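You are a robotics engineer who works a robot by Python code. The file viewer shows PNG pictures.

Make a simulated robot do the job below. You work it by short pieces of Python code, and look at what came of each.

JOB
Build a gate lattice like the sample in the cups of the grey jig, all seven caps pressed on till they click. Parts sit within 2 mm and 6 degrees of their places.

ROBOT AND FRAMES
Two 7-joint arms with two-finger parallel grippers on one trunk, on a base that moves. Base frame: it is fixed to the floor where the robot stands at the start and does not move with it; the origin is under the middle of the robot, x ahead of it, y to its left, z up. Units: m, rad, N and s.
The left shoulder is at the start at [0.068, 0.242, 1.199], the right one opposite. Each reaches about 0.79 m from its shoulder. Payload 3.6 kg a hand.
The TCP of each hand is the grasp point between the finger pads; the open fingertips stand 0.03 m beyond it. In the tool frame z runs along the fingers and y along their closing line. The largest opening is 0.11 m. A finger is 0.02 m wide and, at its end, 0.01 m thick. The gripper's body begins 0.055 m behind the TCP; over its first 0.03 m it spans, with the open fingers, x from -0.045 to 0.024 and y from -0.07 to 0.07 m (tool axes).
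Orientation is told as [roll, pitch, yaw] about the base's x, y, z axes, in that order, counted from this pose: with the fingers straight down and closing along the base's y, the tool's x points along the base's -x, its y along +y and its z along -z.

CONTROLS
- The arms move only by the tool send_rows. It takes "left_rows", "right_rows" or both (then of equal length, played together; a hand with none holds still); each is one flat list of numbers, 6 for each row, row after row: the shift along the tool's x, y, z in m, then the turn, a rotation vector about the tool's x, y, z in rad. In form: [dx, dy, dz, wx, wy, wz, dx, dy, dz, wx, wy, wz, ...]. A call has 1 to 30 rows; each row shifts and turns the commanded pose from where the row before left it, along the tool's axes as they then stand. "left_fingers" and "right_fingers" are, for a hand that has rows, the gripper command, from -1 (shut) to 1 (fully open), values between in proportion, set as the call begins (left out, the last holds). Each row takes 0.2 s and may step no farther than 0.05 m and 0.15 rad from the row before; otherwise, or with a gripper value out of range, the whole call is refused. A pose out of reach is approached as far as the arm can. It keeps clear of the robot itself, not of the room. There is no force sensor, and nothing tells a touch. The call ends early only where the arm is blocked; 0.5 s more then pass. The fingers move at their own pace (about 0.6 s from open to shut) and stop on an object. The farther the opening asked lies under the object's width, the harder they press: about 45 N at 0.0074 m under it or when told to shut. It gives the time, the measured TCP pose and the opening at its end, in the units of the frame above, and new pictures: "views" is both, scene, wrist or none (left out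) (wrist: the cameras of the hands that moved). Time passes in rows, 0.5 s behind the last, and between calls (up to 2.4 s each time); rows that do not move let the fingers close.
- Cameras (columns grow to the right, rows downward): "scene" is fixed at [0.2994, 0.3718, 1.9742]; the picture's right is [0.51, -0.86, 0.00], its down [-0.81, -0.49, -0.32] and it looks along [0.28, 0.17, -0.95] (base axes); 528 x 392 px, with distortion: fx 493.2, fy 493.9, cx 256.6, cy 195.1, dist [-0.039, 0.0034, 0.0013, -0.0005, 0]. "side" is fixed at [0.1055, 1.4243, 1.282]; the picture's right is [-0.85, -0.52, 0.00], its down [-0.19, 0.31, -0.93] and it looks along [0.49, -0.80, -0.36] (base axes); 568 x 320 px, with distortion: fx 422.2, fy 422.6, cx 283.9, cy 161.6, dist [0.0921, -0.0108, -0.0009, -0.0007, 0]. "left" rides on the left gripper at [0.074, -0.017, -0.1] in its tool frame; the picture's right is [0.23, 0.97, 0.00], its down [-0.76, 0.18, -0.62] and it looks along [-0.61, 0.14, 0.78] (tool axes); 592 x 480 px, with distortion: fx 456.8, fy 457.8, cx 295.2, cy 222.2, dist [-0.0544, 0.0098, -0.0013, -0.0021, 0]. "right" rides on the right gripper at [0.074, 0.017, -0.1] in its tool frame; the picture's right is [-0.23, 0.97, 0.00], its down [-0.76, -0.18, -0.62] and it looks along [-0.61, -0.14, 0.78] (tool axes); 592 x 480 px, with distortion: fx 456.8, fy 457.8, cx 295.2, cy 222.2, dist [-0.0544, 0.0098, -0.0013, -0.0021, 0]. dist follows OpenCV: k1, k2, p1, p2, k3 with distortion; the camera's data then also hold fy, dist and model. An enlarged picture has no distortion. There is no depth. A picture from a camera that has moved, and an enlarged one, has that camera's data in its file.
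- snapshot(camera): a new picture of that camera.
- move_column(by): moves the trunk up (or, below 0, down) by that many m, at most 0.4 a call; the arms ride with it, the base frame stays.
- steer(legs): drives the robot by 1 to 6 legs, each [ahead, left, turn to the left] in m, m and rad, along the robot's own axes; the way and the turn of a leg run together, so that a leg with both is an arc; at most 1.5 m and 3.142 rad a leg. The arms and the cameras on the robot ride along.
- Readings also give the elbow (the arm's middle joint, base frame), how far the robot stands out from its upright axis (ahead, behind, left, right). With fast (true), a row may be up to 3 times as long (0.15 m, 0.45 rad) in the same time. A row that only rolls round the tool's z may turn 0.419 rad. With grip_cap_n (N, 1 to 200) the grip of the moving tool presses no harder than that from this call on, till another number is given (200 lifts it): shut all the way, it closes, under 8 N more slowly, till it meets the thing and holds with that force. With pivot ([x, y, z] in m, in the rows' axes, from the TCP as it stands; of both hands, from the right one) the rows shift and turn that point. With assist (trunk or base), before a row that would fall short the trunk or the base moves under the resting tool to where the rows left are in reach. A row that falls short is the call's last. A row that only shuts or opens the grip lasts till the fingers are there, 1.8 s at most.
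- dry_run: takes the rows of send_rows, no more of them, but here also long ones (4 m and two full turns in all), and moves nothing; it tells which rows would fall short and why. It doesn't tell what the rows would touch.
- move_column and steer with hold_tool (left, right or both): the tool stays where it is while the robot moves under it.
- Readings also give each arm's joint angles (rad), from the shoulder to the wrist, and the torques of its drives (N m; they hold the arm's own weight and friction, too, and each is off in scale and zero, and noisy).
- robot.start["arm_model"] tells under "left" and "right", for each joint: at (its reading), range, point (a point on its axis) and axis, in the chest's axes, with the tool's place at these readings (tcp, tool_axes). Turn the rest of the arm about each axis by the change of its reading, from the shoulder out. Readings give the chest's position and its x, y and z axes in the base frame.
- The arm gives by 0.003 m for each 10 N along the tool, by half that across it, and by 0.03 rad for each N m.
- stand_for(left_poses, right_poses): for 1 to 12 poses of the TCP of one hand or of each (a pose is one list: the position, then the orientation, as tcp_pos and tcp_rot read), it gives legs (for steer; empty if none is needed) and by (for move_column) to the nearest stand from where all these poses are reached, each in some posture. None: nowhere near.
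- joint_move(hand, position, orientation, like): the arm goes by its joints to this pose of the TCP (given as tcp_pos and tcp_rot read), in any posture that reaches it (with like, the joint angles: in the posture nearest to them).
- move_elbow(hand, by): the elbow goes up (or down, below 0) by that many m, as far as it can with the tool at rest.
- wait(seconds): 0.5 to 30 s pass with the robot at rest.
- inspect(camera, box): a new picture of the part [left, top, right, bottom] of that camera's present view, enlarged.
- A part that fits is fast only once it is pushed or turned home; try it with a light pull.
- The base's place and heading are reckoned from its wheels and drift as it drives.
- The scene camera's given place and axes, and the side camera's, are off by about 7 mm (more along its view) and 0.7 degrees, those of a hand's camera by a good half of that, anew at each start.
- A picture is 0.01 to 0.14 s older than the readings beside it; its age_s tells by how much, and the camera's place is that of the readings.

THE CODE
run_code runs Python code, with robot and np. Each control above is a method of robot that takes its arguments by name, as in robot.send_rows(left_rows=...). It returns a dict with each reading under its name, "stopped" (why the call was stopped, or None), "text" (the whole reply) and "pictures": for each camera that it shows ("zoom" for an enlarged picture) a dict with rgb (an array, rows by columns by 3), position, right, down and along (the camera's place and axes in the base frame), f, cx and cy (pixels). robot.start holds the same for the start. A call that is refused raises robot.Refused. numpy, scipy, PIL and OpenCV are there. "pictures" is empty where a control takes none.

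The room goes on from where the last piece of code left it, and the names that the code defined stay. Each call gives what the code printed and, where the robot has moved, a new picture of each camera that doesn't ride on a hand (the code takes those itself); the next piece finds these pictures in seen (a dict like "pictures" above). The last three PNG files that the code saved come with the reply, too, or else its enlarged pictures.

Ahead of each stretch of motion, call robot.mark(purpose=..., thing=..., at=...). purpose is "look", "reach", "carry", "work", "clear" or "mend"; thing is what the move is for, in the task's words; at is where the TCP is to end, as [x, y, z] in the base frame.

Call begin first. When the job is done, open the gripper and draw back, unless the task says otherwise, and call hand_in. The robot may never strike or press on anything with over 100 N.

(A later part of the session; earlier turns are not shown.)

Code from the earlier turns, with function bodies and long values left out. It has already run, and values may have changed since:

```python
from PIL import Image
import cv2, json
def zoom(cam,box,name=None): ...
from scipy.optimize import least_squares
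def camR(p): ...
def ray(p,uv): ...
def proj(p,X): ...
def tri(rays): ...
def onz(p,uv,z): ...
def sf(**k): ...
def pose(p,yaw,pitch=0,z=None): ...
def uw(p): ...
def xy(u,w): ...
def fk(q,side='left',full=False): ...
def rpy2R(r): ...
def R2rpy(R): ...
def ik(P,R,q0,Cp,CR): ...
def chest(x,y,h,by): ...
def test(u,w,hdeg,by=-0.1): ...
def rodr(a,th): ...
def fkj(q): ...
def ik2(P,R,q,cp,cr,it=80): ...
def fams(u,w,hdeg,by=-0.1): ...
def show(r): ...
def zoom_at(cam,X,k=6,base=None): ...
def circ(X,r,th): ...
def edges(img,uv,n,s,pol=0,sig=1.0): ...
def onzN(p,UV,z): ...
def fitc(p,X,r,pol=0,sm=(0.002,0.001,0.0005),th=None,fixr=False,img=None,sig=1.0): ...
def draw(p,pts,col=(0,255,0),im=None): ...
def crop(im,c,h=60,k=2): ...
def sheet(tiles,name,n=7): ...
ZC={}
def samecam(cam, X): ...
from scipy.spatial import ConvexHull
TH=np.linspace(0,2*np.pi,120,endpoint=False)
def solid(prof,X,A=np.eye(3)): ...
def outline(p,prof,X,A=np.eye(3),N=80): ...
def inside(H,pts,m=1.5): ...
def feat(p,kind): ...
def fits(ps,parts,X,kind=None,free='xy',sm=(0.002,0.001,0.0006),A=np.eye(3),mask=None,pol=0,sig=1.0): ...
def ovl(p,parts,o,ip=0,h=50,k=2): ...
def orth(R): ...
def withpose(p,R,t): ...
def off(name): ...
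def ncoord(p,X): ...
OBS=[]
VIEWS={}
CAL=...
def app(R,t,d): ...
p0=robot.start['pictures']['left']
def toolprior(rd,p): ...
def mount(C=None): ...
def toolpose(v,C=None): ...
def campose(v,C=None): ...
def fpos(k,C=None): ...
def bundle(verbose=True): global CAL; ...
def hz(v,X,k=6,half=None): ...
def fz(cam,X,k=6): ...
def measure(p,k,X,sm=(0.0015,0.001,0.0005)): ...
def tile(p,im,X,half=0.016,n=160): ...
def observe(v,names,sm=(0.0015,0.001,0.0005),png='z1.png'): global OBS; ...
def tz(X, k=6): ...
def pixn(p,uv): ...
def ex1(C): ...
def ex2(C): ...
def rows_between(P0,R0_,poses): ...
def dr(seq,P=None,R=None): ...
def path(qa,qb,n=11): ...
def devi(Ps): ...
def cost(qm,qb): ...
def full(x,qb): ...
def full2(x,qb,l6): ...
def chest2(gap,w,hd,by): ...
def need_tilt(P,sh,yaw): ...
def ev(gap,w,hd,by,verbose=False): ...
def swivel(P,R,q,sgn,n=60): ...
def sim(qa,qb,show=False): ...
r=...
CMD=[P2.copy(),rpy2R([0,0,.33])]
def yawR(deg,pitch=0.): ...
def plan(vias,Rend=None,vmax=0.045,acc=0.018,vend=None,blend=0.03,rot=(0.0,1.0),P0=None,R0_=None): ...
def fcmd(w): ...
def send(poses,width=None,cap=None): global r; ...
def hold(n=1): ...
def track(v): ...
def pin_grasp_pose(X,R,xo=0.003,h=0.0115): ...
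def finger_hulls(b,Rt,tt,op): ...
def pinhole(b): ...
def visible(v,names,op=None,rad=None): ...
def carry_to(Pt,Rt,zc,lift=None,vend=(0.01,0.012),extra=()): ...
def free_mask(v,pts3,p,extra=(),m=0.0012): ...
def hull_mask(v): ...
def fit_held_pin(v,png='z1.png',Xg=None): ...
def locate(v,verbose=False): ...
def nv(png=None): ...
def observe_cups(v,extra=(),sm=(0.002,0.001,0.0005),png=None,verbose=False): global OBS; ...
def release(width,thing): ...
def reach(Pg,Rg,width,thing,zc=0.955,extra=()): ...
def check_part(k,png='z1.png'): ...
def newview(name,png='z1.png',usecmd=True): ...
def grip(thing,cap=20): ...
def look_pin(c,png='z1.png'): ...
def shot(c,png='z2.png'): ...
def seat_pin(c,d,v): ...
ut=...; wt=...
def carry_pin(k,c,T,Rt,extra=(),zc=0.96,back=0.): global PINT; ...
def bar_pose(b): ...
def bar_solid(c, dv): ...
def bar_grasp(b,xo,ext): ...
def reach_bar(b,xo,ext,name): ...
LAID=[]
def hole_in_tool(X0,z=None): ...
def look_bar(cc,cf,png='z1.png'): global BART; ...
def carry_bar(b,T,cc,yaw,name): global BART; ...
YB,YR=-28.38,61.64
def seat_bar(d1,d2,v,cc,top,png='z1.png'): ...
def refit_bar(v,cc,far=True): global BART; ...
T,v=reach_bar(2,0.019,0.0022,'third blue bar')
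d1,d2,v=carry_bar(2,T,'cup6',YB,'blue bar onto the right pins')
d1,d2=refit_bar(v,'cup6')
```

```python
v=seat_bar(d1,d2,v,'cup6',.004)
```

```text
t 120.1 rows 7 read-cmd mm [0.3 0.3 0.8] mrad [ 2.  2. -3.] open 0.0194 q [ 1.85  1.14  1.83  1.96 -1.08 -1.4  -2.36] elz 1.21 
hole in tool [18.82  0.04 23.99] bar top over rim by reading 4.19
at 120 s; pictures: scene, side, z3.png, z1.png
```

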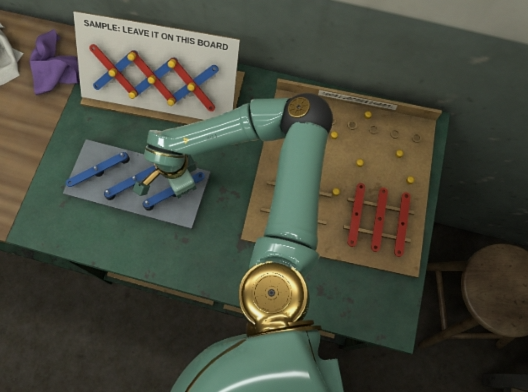

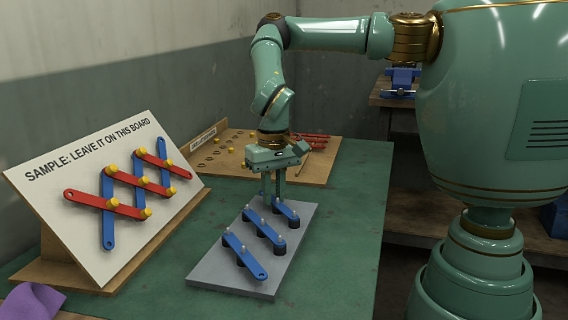

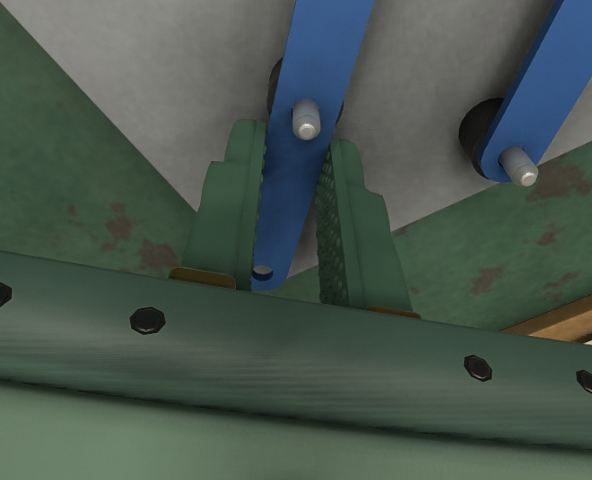

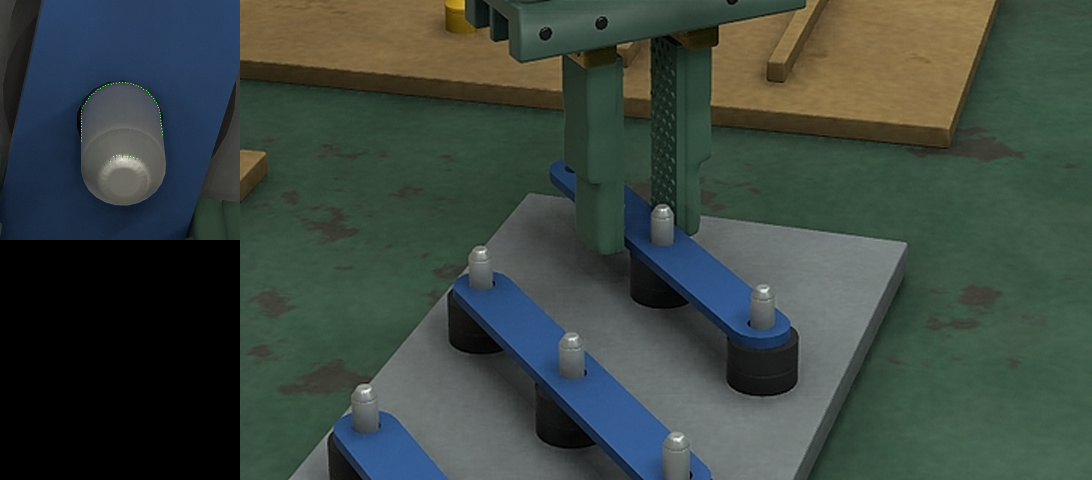

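```python
p=ZC['side',3];Rsd,tsd=campose('side');p=withpose(p,Rsd,tsd)
for Hc in(15,16,17,18):
    o=fits(p,[[(12,-Hc),(12,0)]],fpos('cup3'),None,free='xy',pol=1,sm=(.0012,.0006));print(Hc,((o['X']-fpos('cup3'))*1e3).round(2),round(o['e'],3),round(o['bias'],3))
release(0.032,'blue bar on its pins')
T,v=reach_bar(3,0.0212,0.0014,'first red bar');assert abs(T[1])<.002 and T[2]<.0266
grip('first red bar',cap=25);assert 0.016<r['left_opening']<0.021
d1,d2,v=carry_bar(3,T,'cup0',YR,'red bar onto the left pins')
d1,d2=refit_bar(v,'cup0')
```

```text
15 [ 0.03 -0.02  0.  ] 0.072 -0.038
16 [ 0.09 -0.12  0.  ] 0.07 -0.07
17 [ 0.04 -0.04  0.  ] 0.066 -0.066
18 [ 0.03 -0.04  0.  ] 0.068 -0.068
t 120.6 rows 1 read-cmd mm [0.7 0.2 0.5] mrad [ 2.  2. -3.] open 0.0322 q [ 1.85  1.14  1.83  1.96 -1.08 -1.4  -2.36] elz 1.21 
t 124.4 rows 15 read-cmd mm [ 0.2 -0.5 -0.7] mrad [2. 1. 3.] open 0.0322 q [ 2.01 -0.04  2.25  2.09 -1.27 -0.99 -0.49] elz 1.28 
bar3_0 [-0.21 -0.18  0.  ] e 0.019 b 0.03 
bar3_1 [0.25 0.18 0.  ] e 0.019 b 0.03 
bar4_0 [-0.39  0.24  0.  ] e 0.021 b 0.03 
bar4_1 [0.1  0.46 0.  ] e 0.018 b 0.04 
v46 centre hole in tool [20.69  0.46 25.7 ] track [-0.38 -0.58  1.14  0.87 -1.53  2.44]
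t 125.7 rows 1 read-cmd mm [ 0.2  0.  -0.3] mrad [ 3.  2. -1.] open 0.0193 q [ 2.01 -0.04  2.25  2.09 -1.27 -0.99 -0.49] elz 1.28 
t 130.2 rows 19 read-cmd mm [ 0.7  1.9 -0.8] mrad [ 1.  2. -4.] open 0.0193 q [ 2.13  1.87  1.25  0.89 -1.01 -1.71 -0.3 ] elz 1.17 
Traceback (most recent call last):
  File "code68", line 29, in carry_bar
    return look_bar(cc,fpos(cc)-Rt[:,0]*.07)
  File "code68", line 13, in look_bar
    Rt,tt=toolpose(v);observe_cups(v,[bar_solid(tt+Rt@BART,-Rt[:,0])]+LAID,sm=sm,verbose=sm[0]<.001);locate(v)
                                                                                                     ~~~~~~^^^
  File "code49", line 8, in locate
    CAL['views'][v]=least_squares(f,CAL['views'].get(v,np.zeros(6)),x_scale=1e-3).x
                    ~~~~~~~~~~~~~^^^^^^^^^^^^^^^^^^^^^^^^^^^^^^^^^^^^^^^^^^^^^^^^
  File "code49", line 6, in f
    R,t=app(*VIEWS[v],d);c=(X-(t+R@tm))@(R@Rm);e=((c[:,:2]/c[:,2:]-n)*c[:,2:]/s[:,None]).ravel()
                            ~^^~~~~~~~
ValueError: operands could not be broadcast together with shapes (0,) (3,)
at 130 s; pictures: scene, side, z3.png
```

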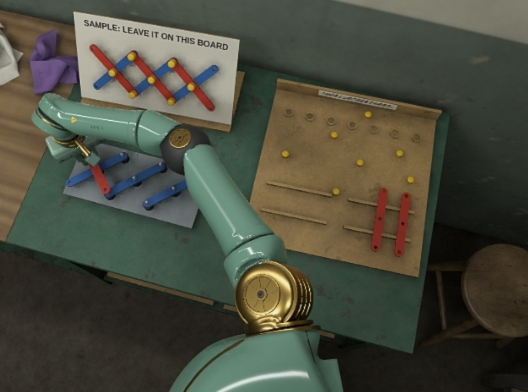

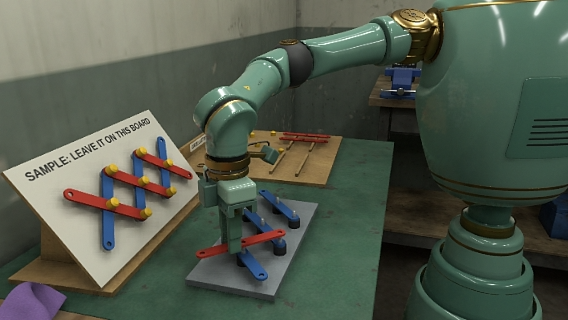

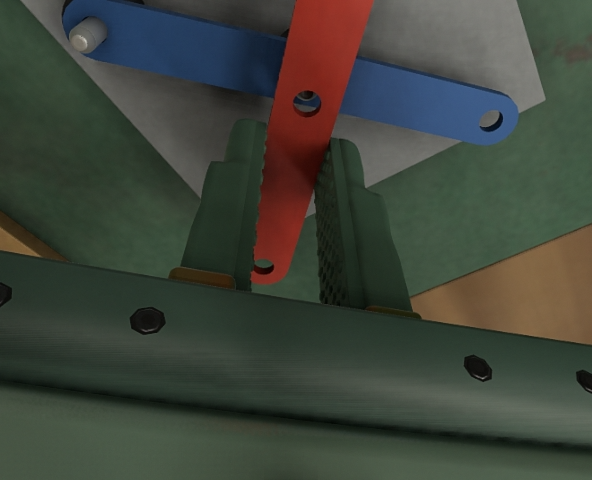

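```python
XOBS={}
def locate(v):
    os_=[(fpos(o[1])+off(o[1]),o[2],o[3]) for o in OBS if o[0]==v]+XOBS.get(v,[])
    if not os_: return
    X=np.array([o[0] for o in os_]);n=np.array([o[1] for o in os_]);s=np.array([o[2] for o in os_]);Rm,tm=mount()
    def f(d):
        R,t=app(*VIEWS[v],d);c=(X-(t+R@tm))@(R@Rm);e=((c[:,:2]/c[:,2:]-n)*c[:,2:]/s[:,None]).ravel()
        return np.r_[np.sign(e)*np.sqrt(8*np.log1p(e*e/8)),d/np.r_[[.0005]*3,[.0015]*3]]
    CAL['views'][v]=least_squares(f,CAL['views'].get(v,np.zeros(6)),x_scale=1e-3).x
CAPPED=set();TOPZ={'cup%d'%i:4 for i in range(7)};PINXY={'cup%d'%i:fpos('cup%d'%i) for i in range(7)}
def occl_mask(v,extra):
    Rt,tt=toolpose(v)
    def mk(ip,p,pts,n,k):
        sc_=p['f']/np.dot(tt-p['position'],p['along']);ok=np.ones(len(pts),bool)
        for h in finger_hulls(p,Rt,tt,r['left_opening']): ok&=~inside(h,pts,0.0012*sc_)
        for S in extra: w=proj(p,S);ok&=~inside(w[ConvexHull(w).vertices],pts,.0008*sc_)
        if np.linalg.norm(p['position']-tt)<.2:
            u=295+457*(pts[:,0]-p['cx'])/p['f'];w=222+457*(pts[:,1]-p['cy'])/p['f'];ok&=(w<243+u*.155)
        return ok&(pts[:,0]>8)&(pts[:,0]<p['rgb'].shape[1]-8)&(pts[:,1]>8)&(pts[:,1]<p['rgb'].shape[0]-8)
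    return mk
def shank(k): return [(4,TOPZ[k]),(4,15),(2.3,18)]
def observe_pins(v,extra=(),sm=(.0015,.001,.0005),png=None):
    XOBS[v]=[];tiles=[];log=[]
    for i in range(7):
        k='cup%d'%i
        if k in CAPPED: continue
        X=PINXY[k];R,t=campose(v);n=ncoord(withpose(p0,R,t),X+[0,0,.012])
        if abs(n[0])>.66 or not -.5<n[1]<.15: continue
        p=hz(v,X+[0,0,.012],half=0.016);pts,nn,H=outline(p,shank(k),X);mk=occl_mask(v,extra);fr=mk(0,p,pts,nn,0).mean()
        if fr<.45: continue
        o=fits(p,[shank(k)],X,None,free='xy',sm=sm,mask=mk,pol=0,sig=2)
        log.append('%s %s vis %.2f e %.3f b %.2f'%(k,((o['X']-X)[:2]*1e3).round(2),fr,o['e'],o['bias']));tiles.append(tile(p,cv2.dilate(draw(p,o['E'][0]),np.ones((2,2))),X+[0,0,.012],half=.012,n=200))
        if o['e']<.15: XOBS[v].append((X+[0,0,.011],ncoord(p,o['X']+[0,0,.011]),.00025))
    print('; '.join(log))
    if png and tiles: sheet(tiles,png,6)
def look_bar(cc,cf,png='z1.png'):
    v=nv('z3.png')
    for sm in((0.0015,0.001,0.0005),(0.0006,0.0004)):
        Rt,tt=toolpose(v);ex=[bar_solid(tt+Rt@BART,-Rt[:,0])];observe_cups(v,ex+LAID,sm=sm,verbose=sm[0]<.001);observe_pins(v,ex,sm=sm,png='z2.png');locate(v)
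    d1,d2=refit_bar(v,cc);Rt,tt=toolpose(v);print('track',(np.r_[track(v)]*1e3).round(2))
    H1=fpos(cc)+d1;H2=cf+d2
    psd=fz('side',fpos(cc)+[0,0,.01],4);im=psd['rgb'].copy()
    for s in(-1,0,1): im=draw(psd,proj(psd,circ(H1+s*(H2-H1),.0043,TH[::6])),(0,255,0),im)
    t1=hole_in_tool(BART)[3];t2=hole_in_tool(BART-[.07,0,0])[3]
    Image.fromarray(np.hstack([np.vstack([t1,t2]),cv2.resize(im,(852,480),interpolation=cv2.INTER_CUBIC)])).save(png)
    return d1,d2,v
d1,d2,v=look_bar('cup0',fpos('cup0')-CMD[1][:,0]*.07)
```

```text
cup1 [0.15 0.23] vis 1.00 e 0.052 b -0.05

cup1 [0.06 0.05] vis 1.00 e 0.040 b -0.04
 side hole -1 [-0.03 -0.13  0.  ] e 0.039
 side hole 1 [ 0.73 -0.52  0.  ] e 0.039
refit: centre [ 0.2   0.15 25.35] far [ 0.47  0.01 25.37] pitch mrad 0.3 in tool [20.73  0.02 25.52] res 1.3
track [ 0.29  0.15  0.17  0.61  0.96 -1.52]
at 130 s; pictures: z3.png, z2.png, z1.png
```

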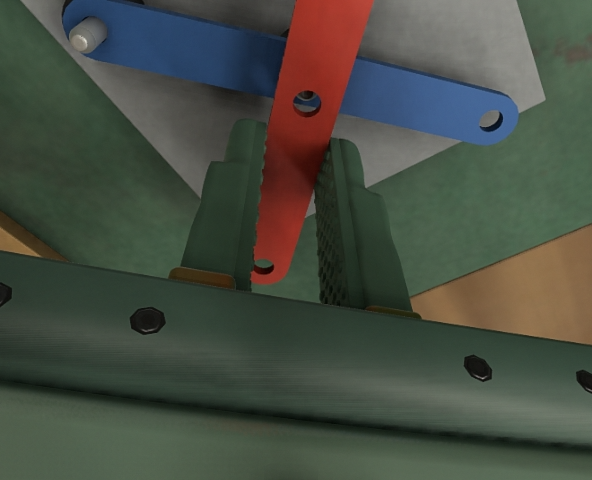

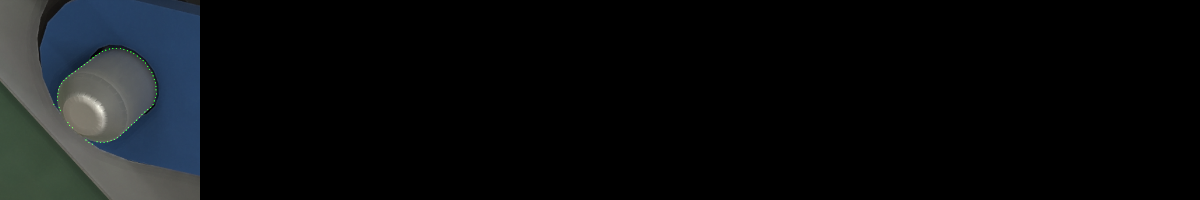

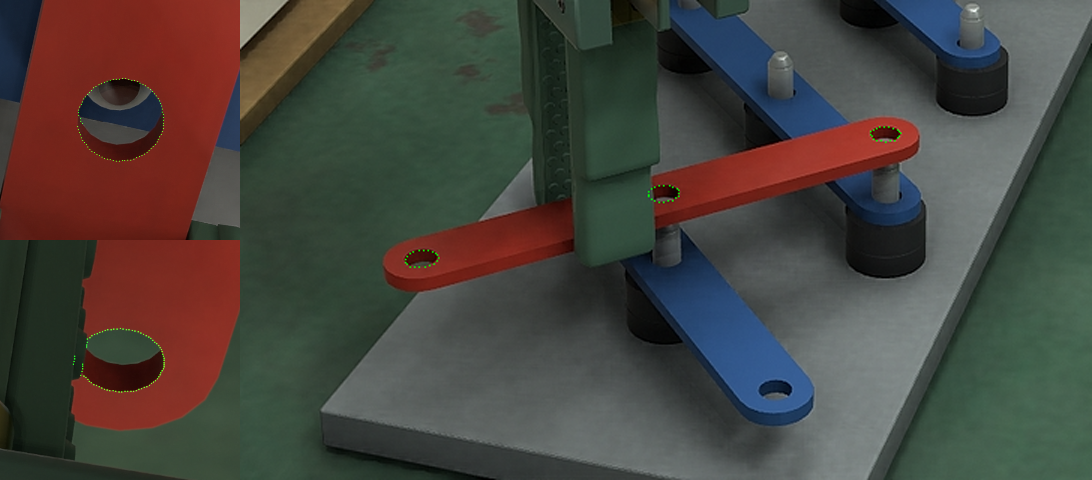

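```python
v=seat_bar(d1,d2,v,'cup0',.008);TOPZ['cup0']=TOPZ['cup2']=8
```

```text
t 131.8 rows 7 read-cmd mm [0.1 0.1 0.5] mrad [-2.  3.  1.] open 0.0193 q [ 2.17  1.89  1.24  0.87 -1.04 -1.66 -0.3 ] elz 1.16 
hole in tool [20.96 -0.15 25.52] bar top over rim by reading 8.16
at 132 s; pictures: scene, side, z3.png, z1.png
```

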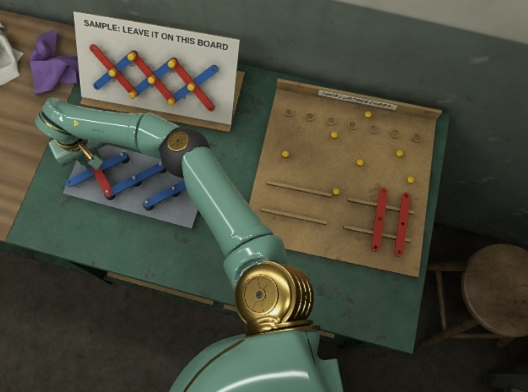

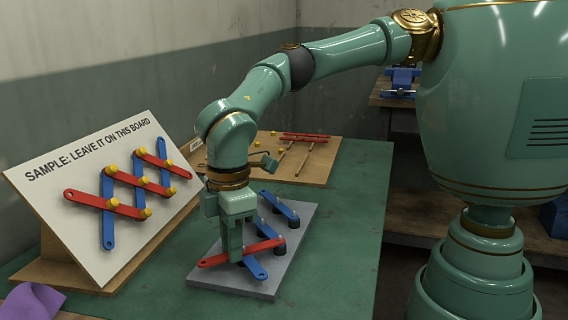

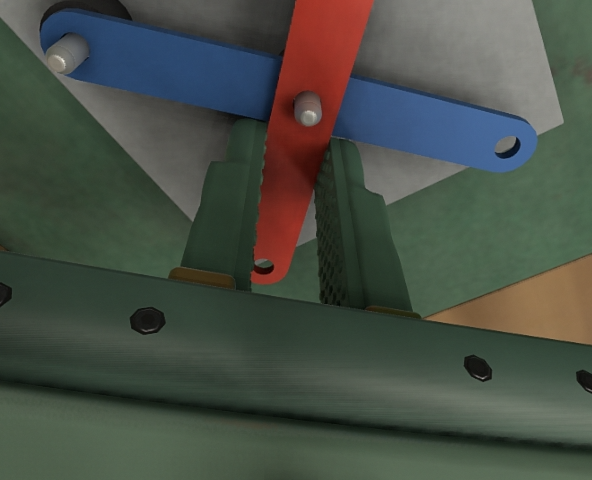

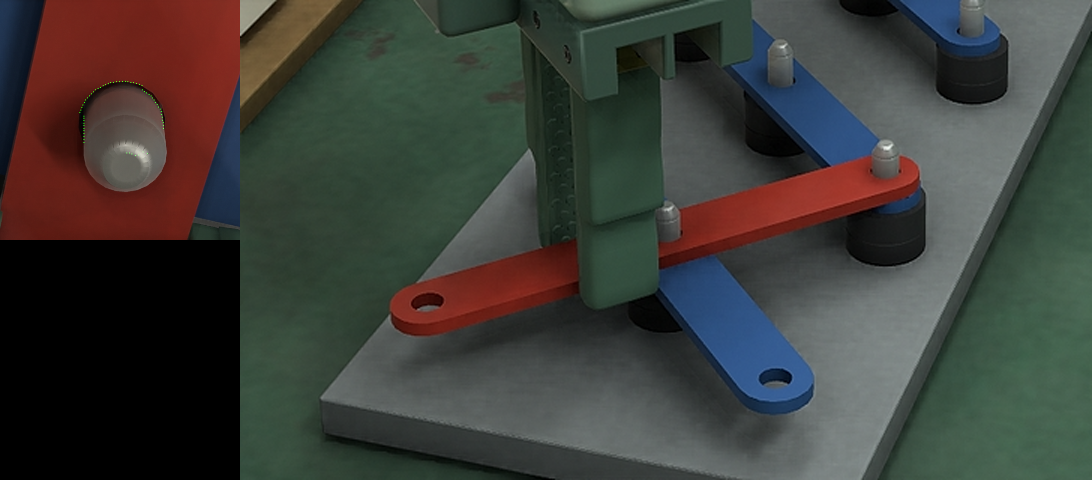

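```python
release(0.032,'red bar on its pins')
T,v=reach_bar(4,0.0215,0.0016,'second red bar');assert abs(T[1])<.002 and T[2]<.0266
grip('second red bar',cap=25);assert 0.016<r['left_opening']<0.021
d1,d2,v=carry_bar(4,T,'cup3',YR,'red bar onto the middle pins')
```

```text
t 132.4 rows 1 read-cmd mm [0.3 0.1 0.2] mrad [0. 2. 1.] open 0.0323 q [ 2.17  1.89  1.24  0.87 -1.04 -1.66 -0.3 ] elz 1.16 
t 137.1 rows 21 read-cmd mm [ 0.5 -0.5  1.2] mrad [ 1.  1. -0.] open 0.0323 q [ 2.04 -0.13  2.28  2.   -1.38 -0.99 -0.26] elz 1.28 
bar4_0 [-0.82 -1.05  0.  ] e 0.019 b 0.02 
bar4_1 [-0.06 -0.79  0.  ] e 0.019 b 0.02 
bar5_0 [-1.11 -0.46  0.  ] e 0.020 b 0.01 
bar5_1 [-0.32 -0.21  0.  ] e 0.017 b 0.02 
cap6 [-0.22 -2.43  0.  ] e 0.127 b 0.03 BAD
v50 centre hole in tool [21.46 -0.5  26.62] track [-0.23  0.45  2.24  0.19 -0.92  0.01]
Traceback (most recent call last):
  File "code78", line 3, in <module>
    T,v=reach_bar(4,0.0215,0.0016,'second red bar');assert abs(T[1])<.002 and T[2]<.0266
                                                           ^^^^^^^^^^^^^^^^^^^^^^^^^^^^^
AssertionError
at 137 s; pictures: scene, side, z3.png
```

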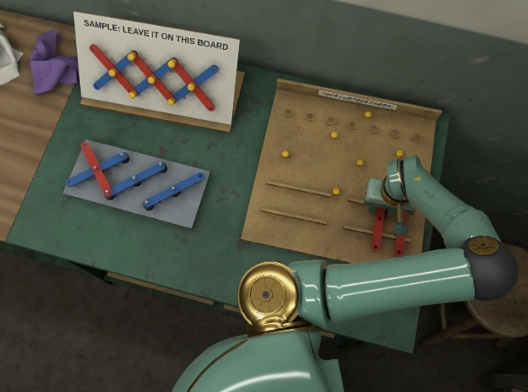

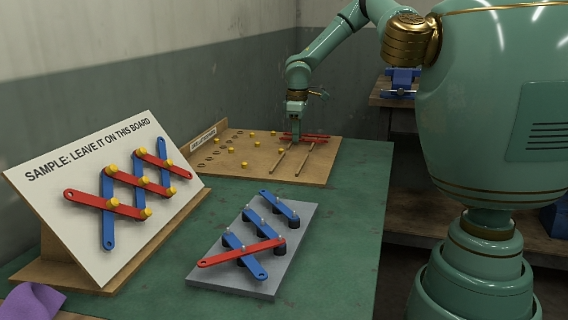

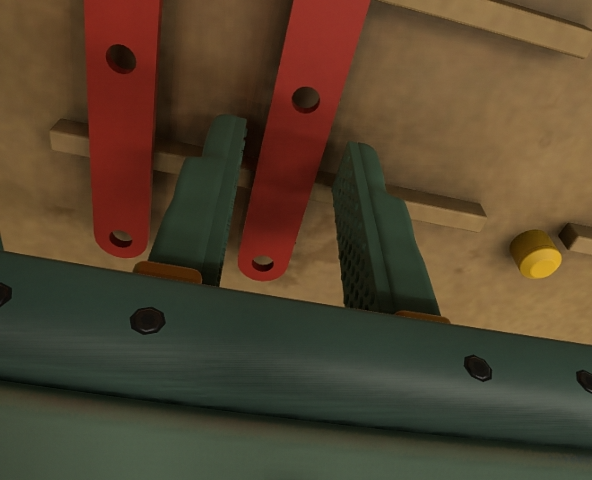

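```python
Rt,tt=toolpose(v);p=fz('side',tt+Rt@[0,0,.03],6);c=proj(p,tt+Rt@[0,0,.03])[0]
a=cv2.resize(p['rgb'][int(c[1])-48:int(c[1])+48,int(c[0])-64:int(c[0])+64],None,fx=5,fy=5,interpolation=cv2.INTER_CUBIC)
q=tz(np.array([-.005,.016,.03]),5);im=q['rgb'].copy()
for xx,col in((-.010,(255,0,0)),(-.012,(0,255,0)),(-.014,(0,0,255))):
    im=draw(q,proj(q,np.c_[np.full(30,xx),np.linspace(.005,.04,30),np.full(30,T[2]+.004)]),col,im)
Image.fromarray(np.hstack([a,im[:480]])).save('z1.png');print(r['left_joint torques'])
```

```text
[10.33, -0.51, -3.55, -1.16, 0.1, 0.2, 0.0]
at 137 s; pictures: z1.png
```

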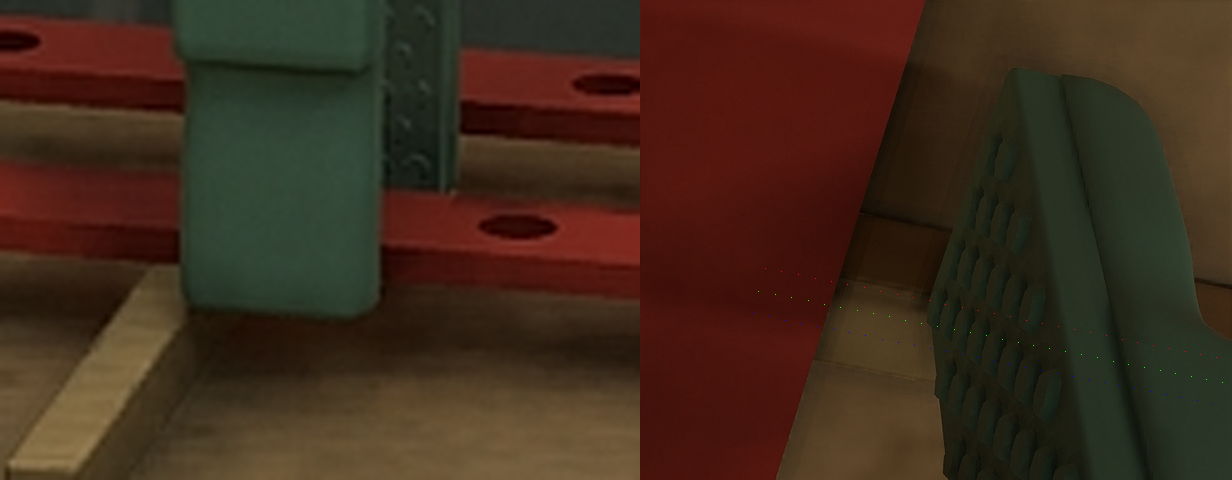

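```python
robot.mark(purpose='reach',thing='second red bar',at=(CMD[0]+[0,0,.001]).tolist())
send([(CMD[0]+[0,0,.001],CMD[1].copy())],width=0,cap=25);print(r['left_opening'])
if r['left_opening']>0.0205: send(hold(1),width=0)
assert 0.016<r['left_opening']<0.0205
d1,d2,v=carry_bar(4,T,'cup3',YR,'red bar onto the middle pins')
```

```text
t 137.9 rows 1 read-cmd mm [ 0.3 -0.3  0.2] mrad [-1. -0. -0.] open 0.0191 q [ 2.04 -0.13  2.28  2.   -1.38 -0.99 -0.26] elz 1.28 
0.0191
t 142.0 rows 18 read-cmd mm [ 0.6 -1.4  0.6] mrad [-3.  1. -1.] open 0.0190 q [ 2.33  1.49  1.25  1.5  -1.2  -1.53 -0.61] elz 1.20 
cup0 [-0.43 -0.87] vis 0.46 e 0.026 b 0.00; cup2 [-0.21 -1.17] vis 1.00 e 0.095 b 0.09; cup4 [-0.04 -0.81] vis 1.00 e 0.040 b -0.02
cup2 [-0.24  0.19] vis 0.23 e 0.022
cup0 [-0.09 -0.04] vis 0.49 e 0.026 b 0.00; cup2 [ 0.1  -0.32] vis 1.00 e 0.080 b 0.08; cup4 [ 0.2  -0.02] vis 1.00 e 0.035 b -0.02
 side hole -1 [0.23 0.18 0.  ] e 0.039
 side hole 1 [-0.57  0.74  0.  ] e 0.049
refit: centre [-0.35 -0.89 26.54] far [-0.45 -0.84 26.25] pitch mrad -4.1 in tool [21.35 -0.01 26.86] res 0.5
track [-0.35 -0.95  1.72 -1.8   1.45 -1.34]
at 142 s; pictures: scene, side, z3.png, z2.png, z1.png
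```

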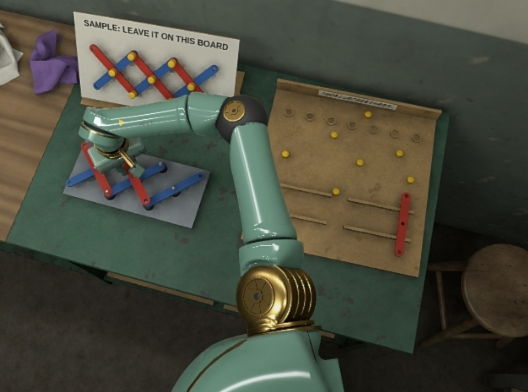

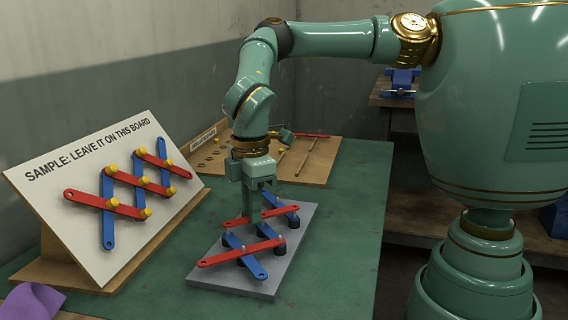

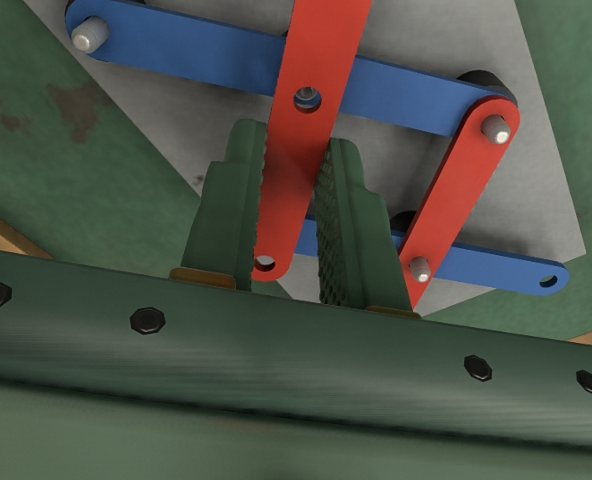

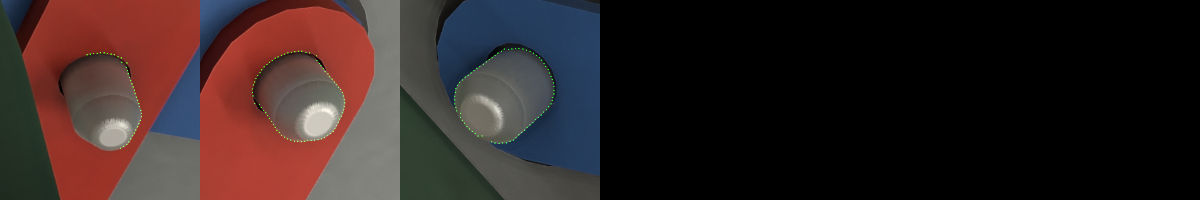

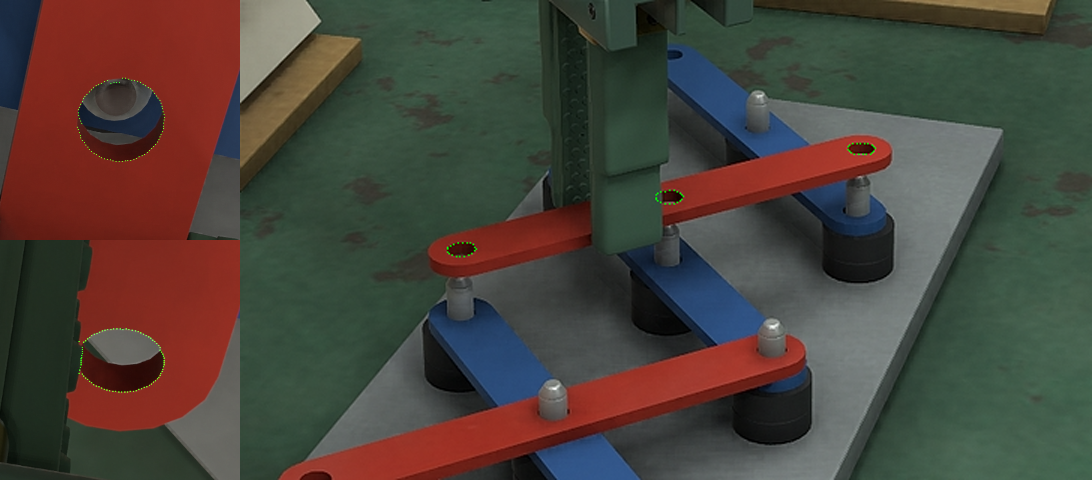

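```python
def seat_bar(d1,d2,v,cc,top,png='z1.png'):
    tr=track(v)[0];dm=(d1*0.65+d2*0.35);dz=(d1[2]+d2[2])/2
    ax=-CMD[1][:,0];dyaw=-np.cross(ax,(d2-d1)*[1,1,0])[2]/.07
    Rn=rodr([0,0,1],dyaw)@CMD[1] if abs(dyaw)>0.002 else CMD[1].copy()
    a=CMD[0]+np.r_[-(dm[:2]-0.2*tr[:2]),0];zend=-(dz-top)-0.0003+0.5*min(0,tr[2]);z0=-(dz-.025)
    zs=[z0-.002,z0-.0045,z0-.007,z0-.010];zs+=list(np.linspace(zs[-1],zend,3)[1:])
    send([(a+[0,0,z],Rn.copy()) for z in zs])
    v=nv('z3.png');Rt,tt=toolpose(v)
    h1,r1,e1,t1=hole_in_tool(BART);print('hole in tool',(h1*1e3).round(2),'bar top over rim by reading %.2f'%((tt+Rt@BART-fpos(cc))[2]*1e3))
    psd=fz('side',fpos(cc)+[0,0,.005],4)
    Image.fromarray(np.hstack([np.vstack([t1,t1*0]),cv2.resize(psd['rgb'],(852,480),interpolation=cv2.INTER_CUBIC)])).save(png)
    LAID.append(bar_solid(fpos(cc)+[0,0,top],ax));return v
v=seat_bar(d1,d2,v,'cup3',.008);TOPZ['cup1']=TOPZ['cup3']=TOPZ['cup5']=8
```

```text
t 143.7 rows 6 read-cmd mm [-0.5  0.2  1.1] mrad [-3.  1. -1.] open 0.0190 q [ 2.34  1.52  1.28  1.47 -1.22 -1.47 -0.62] elz 1.20 
hole in tool [21.35 -0.2  26.86] bar top over rim by reading 7.04
at 144 s; pictures: scene, side, z3.png, z1.png
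```

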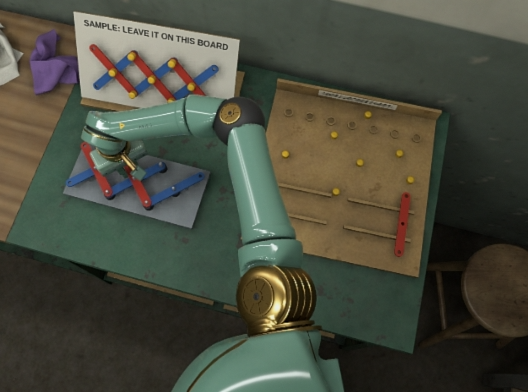

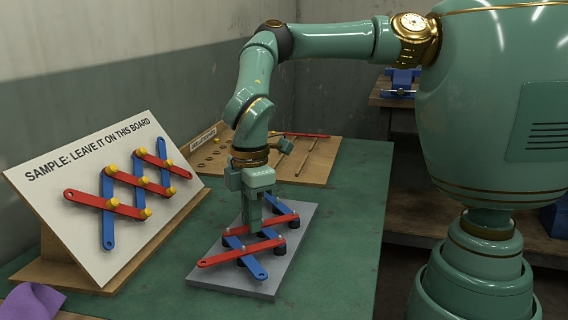

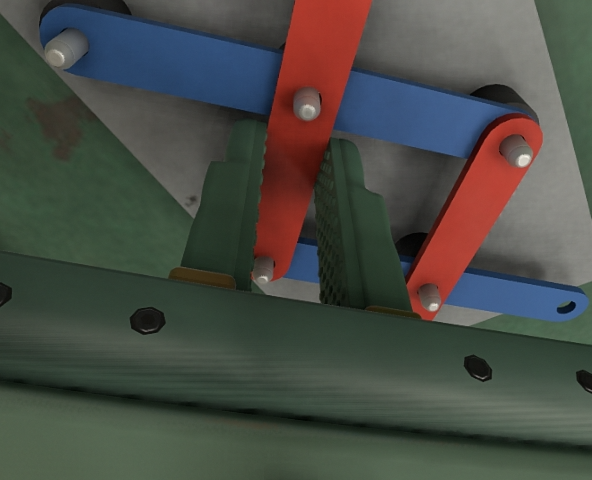

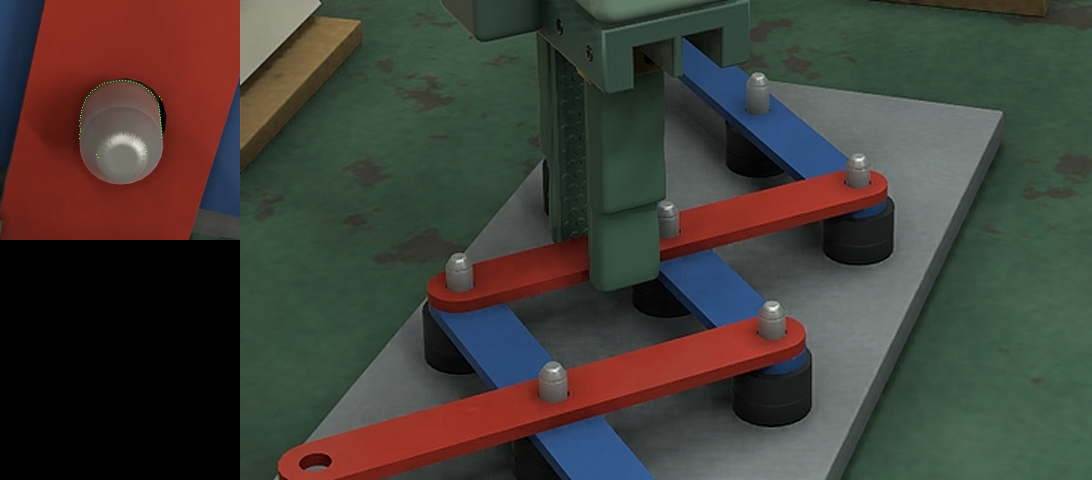

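```python
release(0.032,'red bar on its pins')
T,v=reach_bar(5,0.0207,0.0016,'third red bar');assert abs(T[1])<.002 and T[2]<.027
grip('third red bar',cap=25);assert 0.016<r['left_opening']<0.021
d1,d2,v=carry_bar(5,T,'cup6',YR,'red bar onto the right pins')
```

```text
t 144.2 rows 1 read-cmd mm [-0.3  0.1  0.7] mrad [-3.  1. -1.] open 0.0325 q [ 2.34  1.51  1.28  1.47 -1.22 -1.47 -0.62] elz 1.20 
t 148.7 rows 20 read-cmd mm [-1.3 -1.3  0.7] mrad [-0.  1.  2.] open 0.0325 q [ 2.03 -0.18  2.33  1.84 -1.5  -0.97 -0.02] elz 1.28 
bar5_0 [-0.85  0.57  0.  ] e 0.016 b 0.05 
bar5_1 [-0.61  0.7   0.  ] e 0.016 b 0.05 
v53 centre hole in tool [20.24  1.41 25.16] track [ 0.04 -1.45  0.76 -0.23  0.21  1.17]
t 149.8 rows 1 read-cmd mm [-0.3 -0.   0.6] mrad [1. 3. 2.] open 0.0193 q [ 2.03 -0.18  2.33  1.84 -1.5  -0.97 -0.01] elz 1.28 
t 153.7 rows 17 read-cmd mm [0.4 1.6 0.3] mrad [ 0. -1. -2.] open 0.0192 q [ 2.34  1.2   1.41  1.89 -1.3  -1.27 -0.8 ] elz 1.26 
cup3 [ 0.43 -1.17] vis 0.47 e 0.076 b -0.05; cup5 [ 0.81 -0.96] vis 1.00 e 0.092 b -0.09
cup2 [-0.05 -0.4 ] vis 0.24 e 0.027; cup5 [-0.18  0.15] vis 0.23 e 0.019
cup3 [ 0.05 -0.25] vis 0.45 e 0.065 b -0.06; cup5 [ 0.21 -0.08] vis 1.00 e 0.078 b -0.07
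 side hole -1 [-0.43  0.57  0.  ] e 0.029
 side hole 1 [ 0.33 -0.07  0.  ] e 0.038
refit: centre [-0.44  1.14 25.81] far [-0.16  0.99 25.82] pitch mrad 0.1 in tool [20.46  0.02 25.51] res 2.2
track [-0.32  1.28  1.19  1.63 -0.3  -0.43]
at 154 s; pictures: scene, side, z3.png, z2.png, z1.png
```

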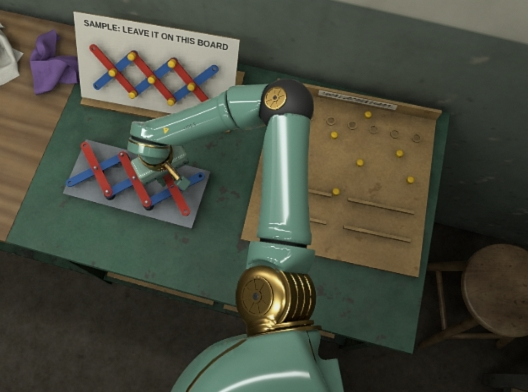

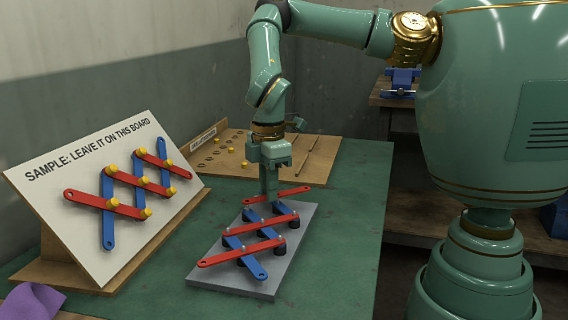

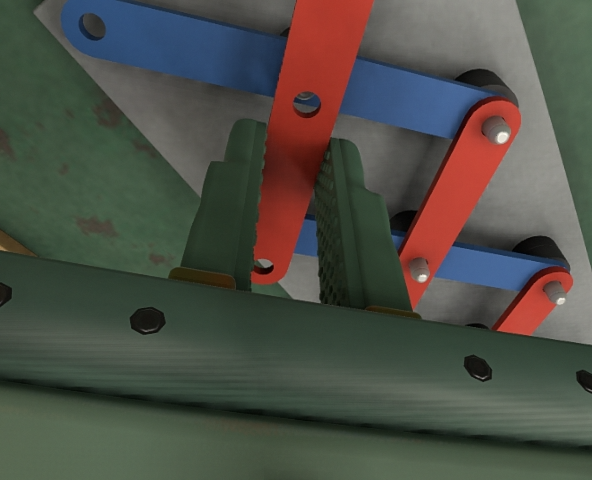

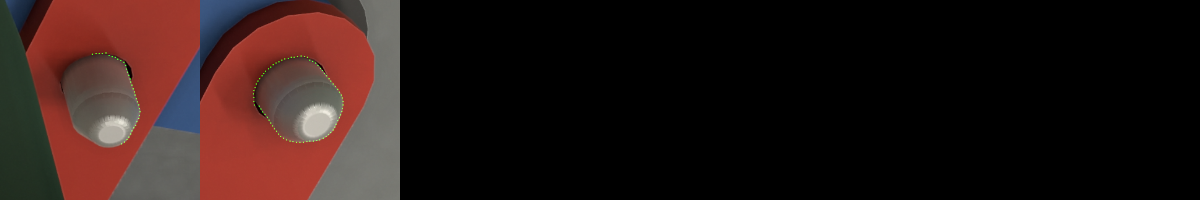

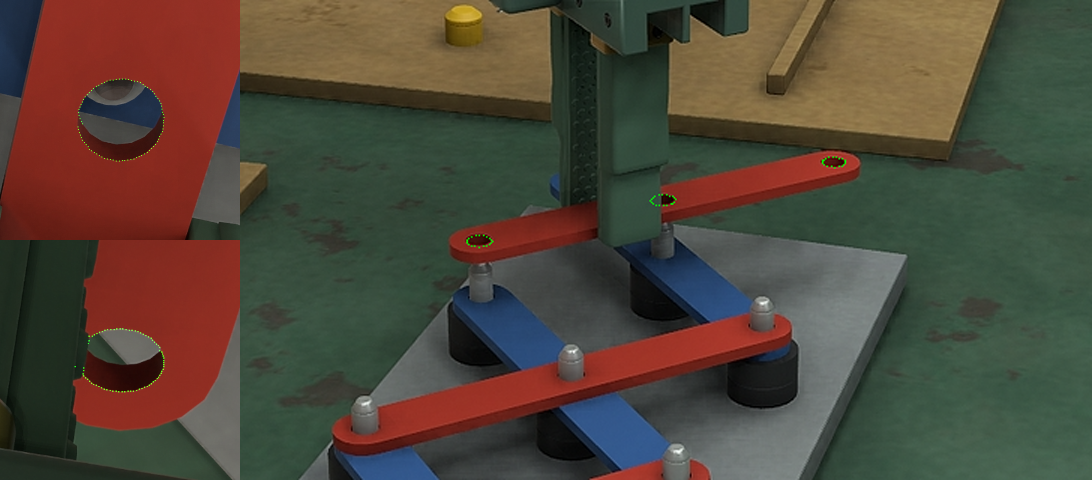

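```python
v=seat_bar(d1,d2,v,'cup6',.008);TOPZ['cup4']=TOPZ['cup6']=8
```

```text
t 155.3 rows 6 read-cmd mm [-0.3  0.4  0.9] mrad [-1.  0. -6.] open 0.0192 q [ 2.34  1.22  1.46  1.88 -1.3  -1.22 -0.83] elz 1.25 
hole in tool [20.89 -0.17 25.51] bar top over rim by reading 7.28
at 155 s; pictures: scene, side, z3.png, z1.png
```

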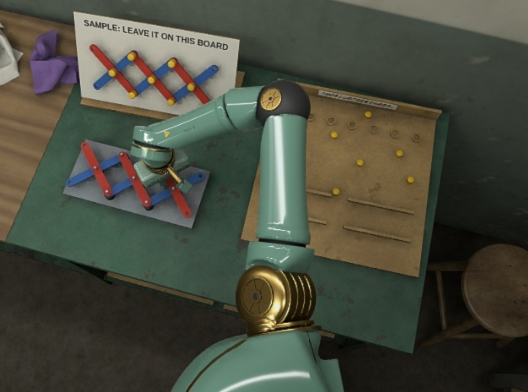

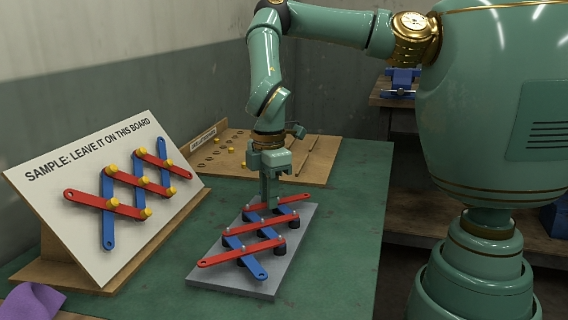

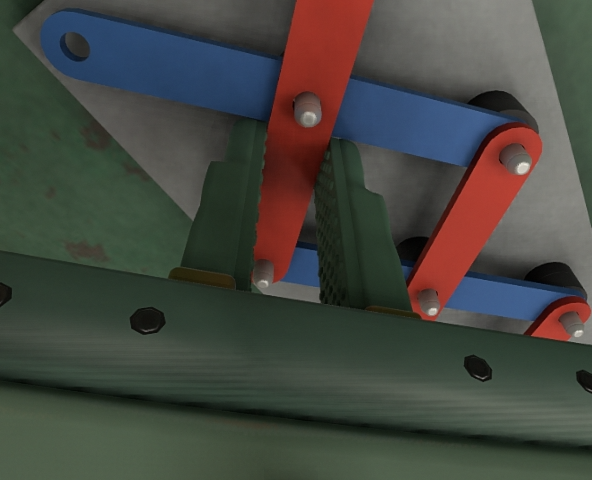

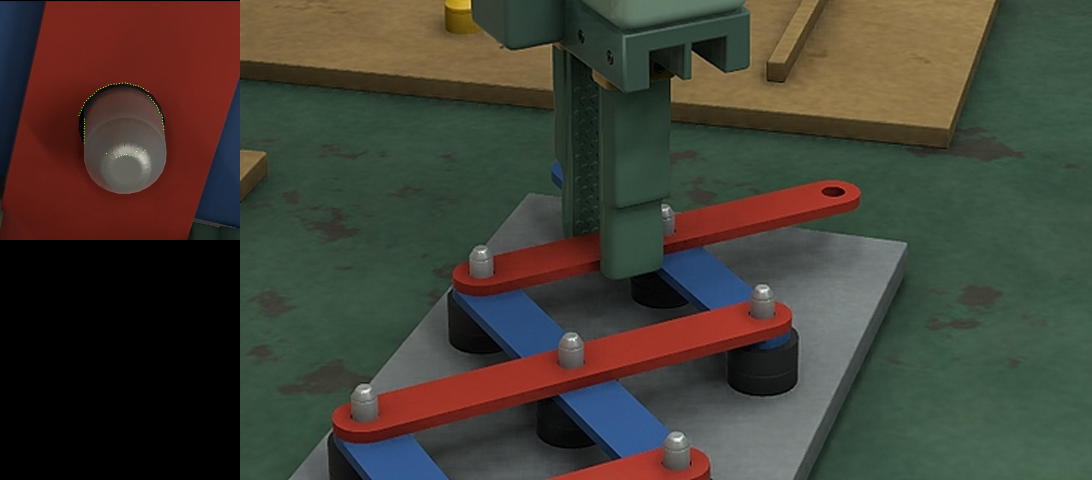

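```python
X=fpos('cap6');p=withpose(ZC['scene','cap',6],*campose('scene'));im=p['rgb'].copy()
for a in np.arange(-.03,.031,.01):
    im=draw(p,proj(p,X+[0,0,.0093]+ut*a+np.outer(np.linspace(-.04,.04,81),wt)),(0,255,0) if abs(a)>1e-6 else (255,0,0),im)
    im=draw(p,proj(p,X+[0,0,.0093]+wt*a+np.outer(np.linspace(-.04,.04,81),ut)),(0,255,0) if abs(a)>1e-6 else (255,0,0),im)
Image.fromarray(crop(im,proj(p,X+[0,0,.0093])[0],110,3)).save('z1.png')
z=zoom('side',[105,175,165,220]);Image.fromarray(cv2.resize(z['rgb'],None,fx=2,fy=2,interpolation=cv2.INTER_CUBIC)).save('z2.png')
```

```text
at 155 s; pictures: z1.png, z2.png
```

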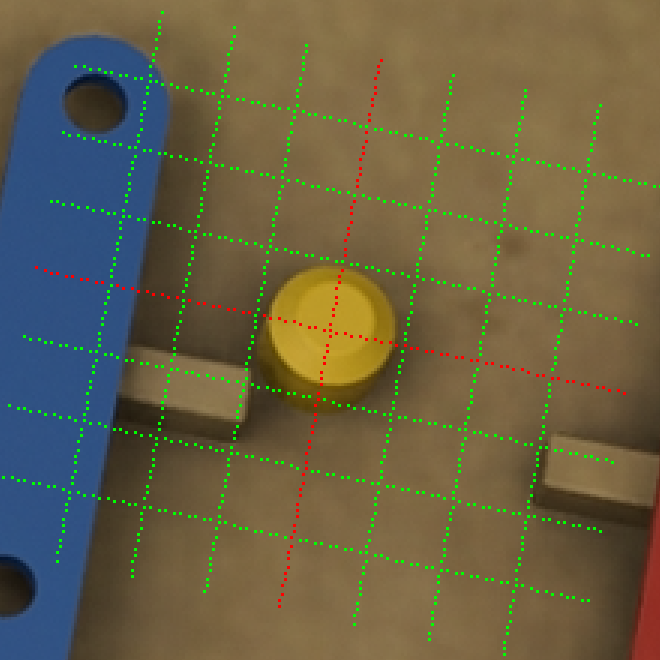

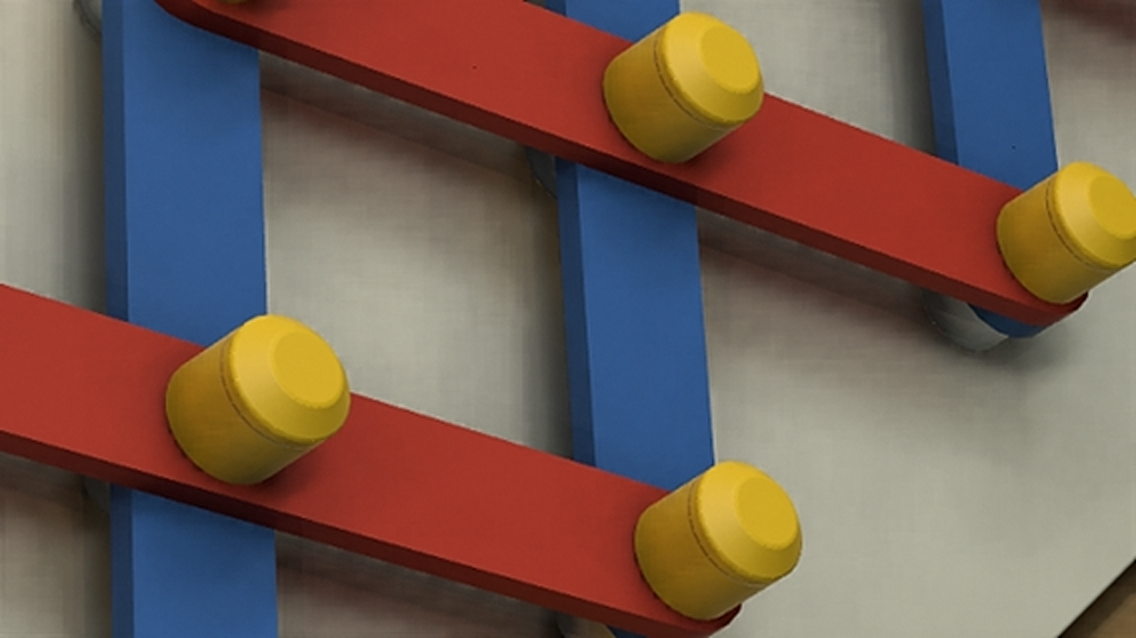

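```python
def cap_grasp(k,yaw): R=yawR(yaw);return fpos(k)+[0,0,.0025]-R@np.array([0,0,.03]),R
release(0.028,'red bar on its pins')
Pg,Rg=cap_grasp('cap0',19);reach(Pg,Rg,None,'first cap',zc=0.955)
T,v=check_part('cap0','z3.png')
def measure_pins(png='z1.png'):
    tiles=[]
    for i in range(7):
        k='cup%d'%i;X=fpos(k)
        if k in CAPPED: continue
        ps_=[fz('scene',X+[0,0,.012],6),fz('side',X+[0,0,.012],6)]
        o=fits(ps_,[shank(k)],X,None,free='xyz',sm=(.001,.0006,.0004),pol=0,sig=.8)
        print(k,((o['X']-X)*1e3).round(2),'e %.3f'%o['e']);PINXY[k]=np.r_[o['X'][:2],X[2]]
        tiles+=[crop(draw(p,E),proj(p,X+[0,0,.012])[0],30,3) for p,E in zip(ps_,o['E'])]
    sheet(tiles[::2]+tiles[1::2],png,len(tiles)//2)
measure_pins();p=fz('scene',fpos('cup3'),3);Image.fromarray(p['rgb']).save('z2.png')
```

```text
t 155.8 rows 1 read-cmd mm [ 0.1  0.1 -0.8] mrad [-1.  0. -6.] open 0.0282 q [ 2.34  1.22  1.47  1.88 -1.3  -1.21 -0.83] elz 1.25 
t 158.7 rows 12 read-cmd mm [-0.3 -1.5  0.1] mrad [-0.  4.  0.] open 0.0282 q [ 2.06  0.6   2.04  1.84 -1.46 -1.01 -0.86] elz 1.27 
cap0 [-0.83 -0.45  0.  ] e 0.061 b 0.01 
v56 cap0 in tool [ 0.48  0.02 33.52] track [ 0.47  0.11  1.02 -0.15  1.57  0.39]
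cup0 [-0.04 -0.22 -0.3 ] e 0.084
cup1 [ 0.2   0.17 -0.09] e 0.076
cup2 [ 0.2  -0.47 -0.32] e 0.091
cup3 [ 0.31  0.07 -0.16] e 0.070
cup4 [ 0.29 -0.37 -0.15] e 0.094
cup5 [ 0.2  -0.08 -0.16] e 0.085
cup6 [-0.1  -0.37 -0.28] e 0.134
at 159 s; pictures: scene, side, z3.png, z1.png, z2.png
```

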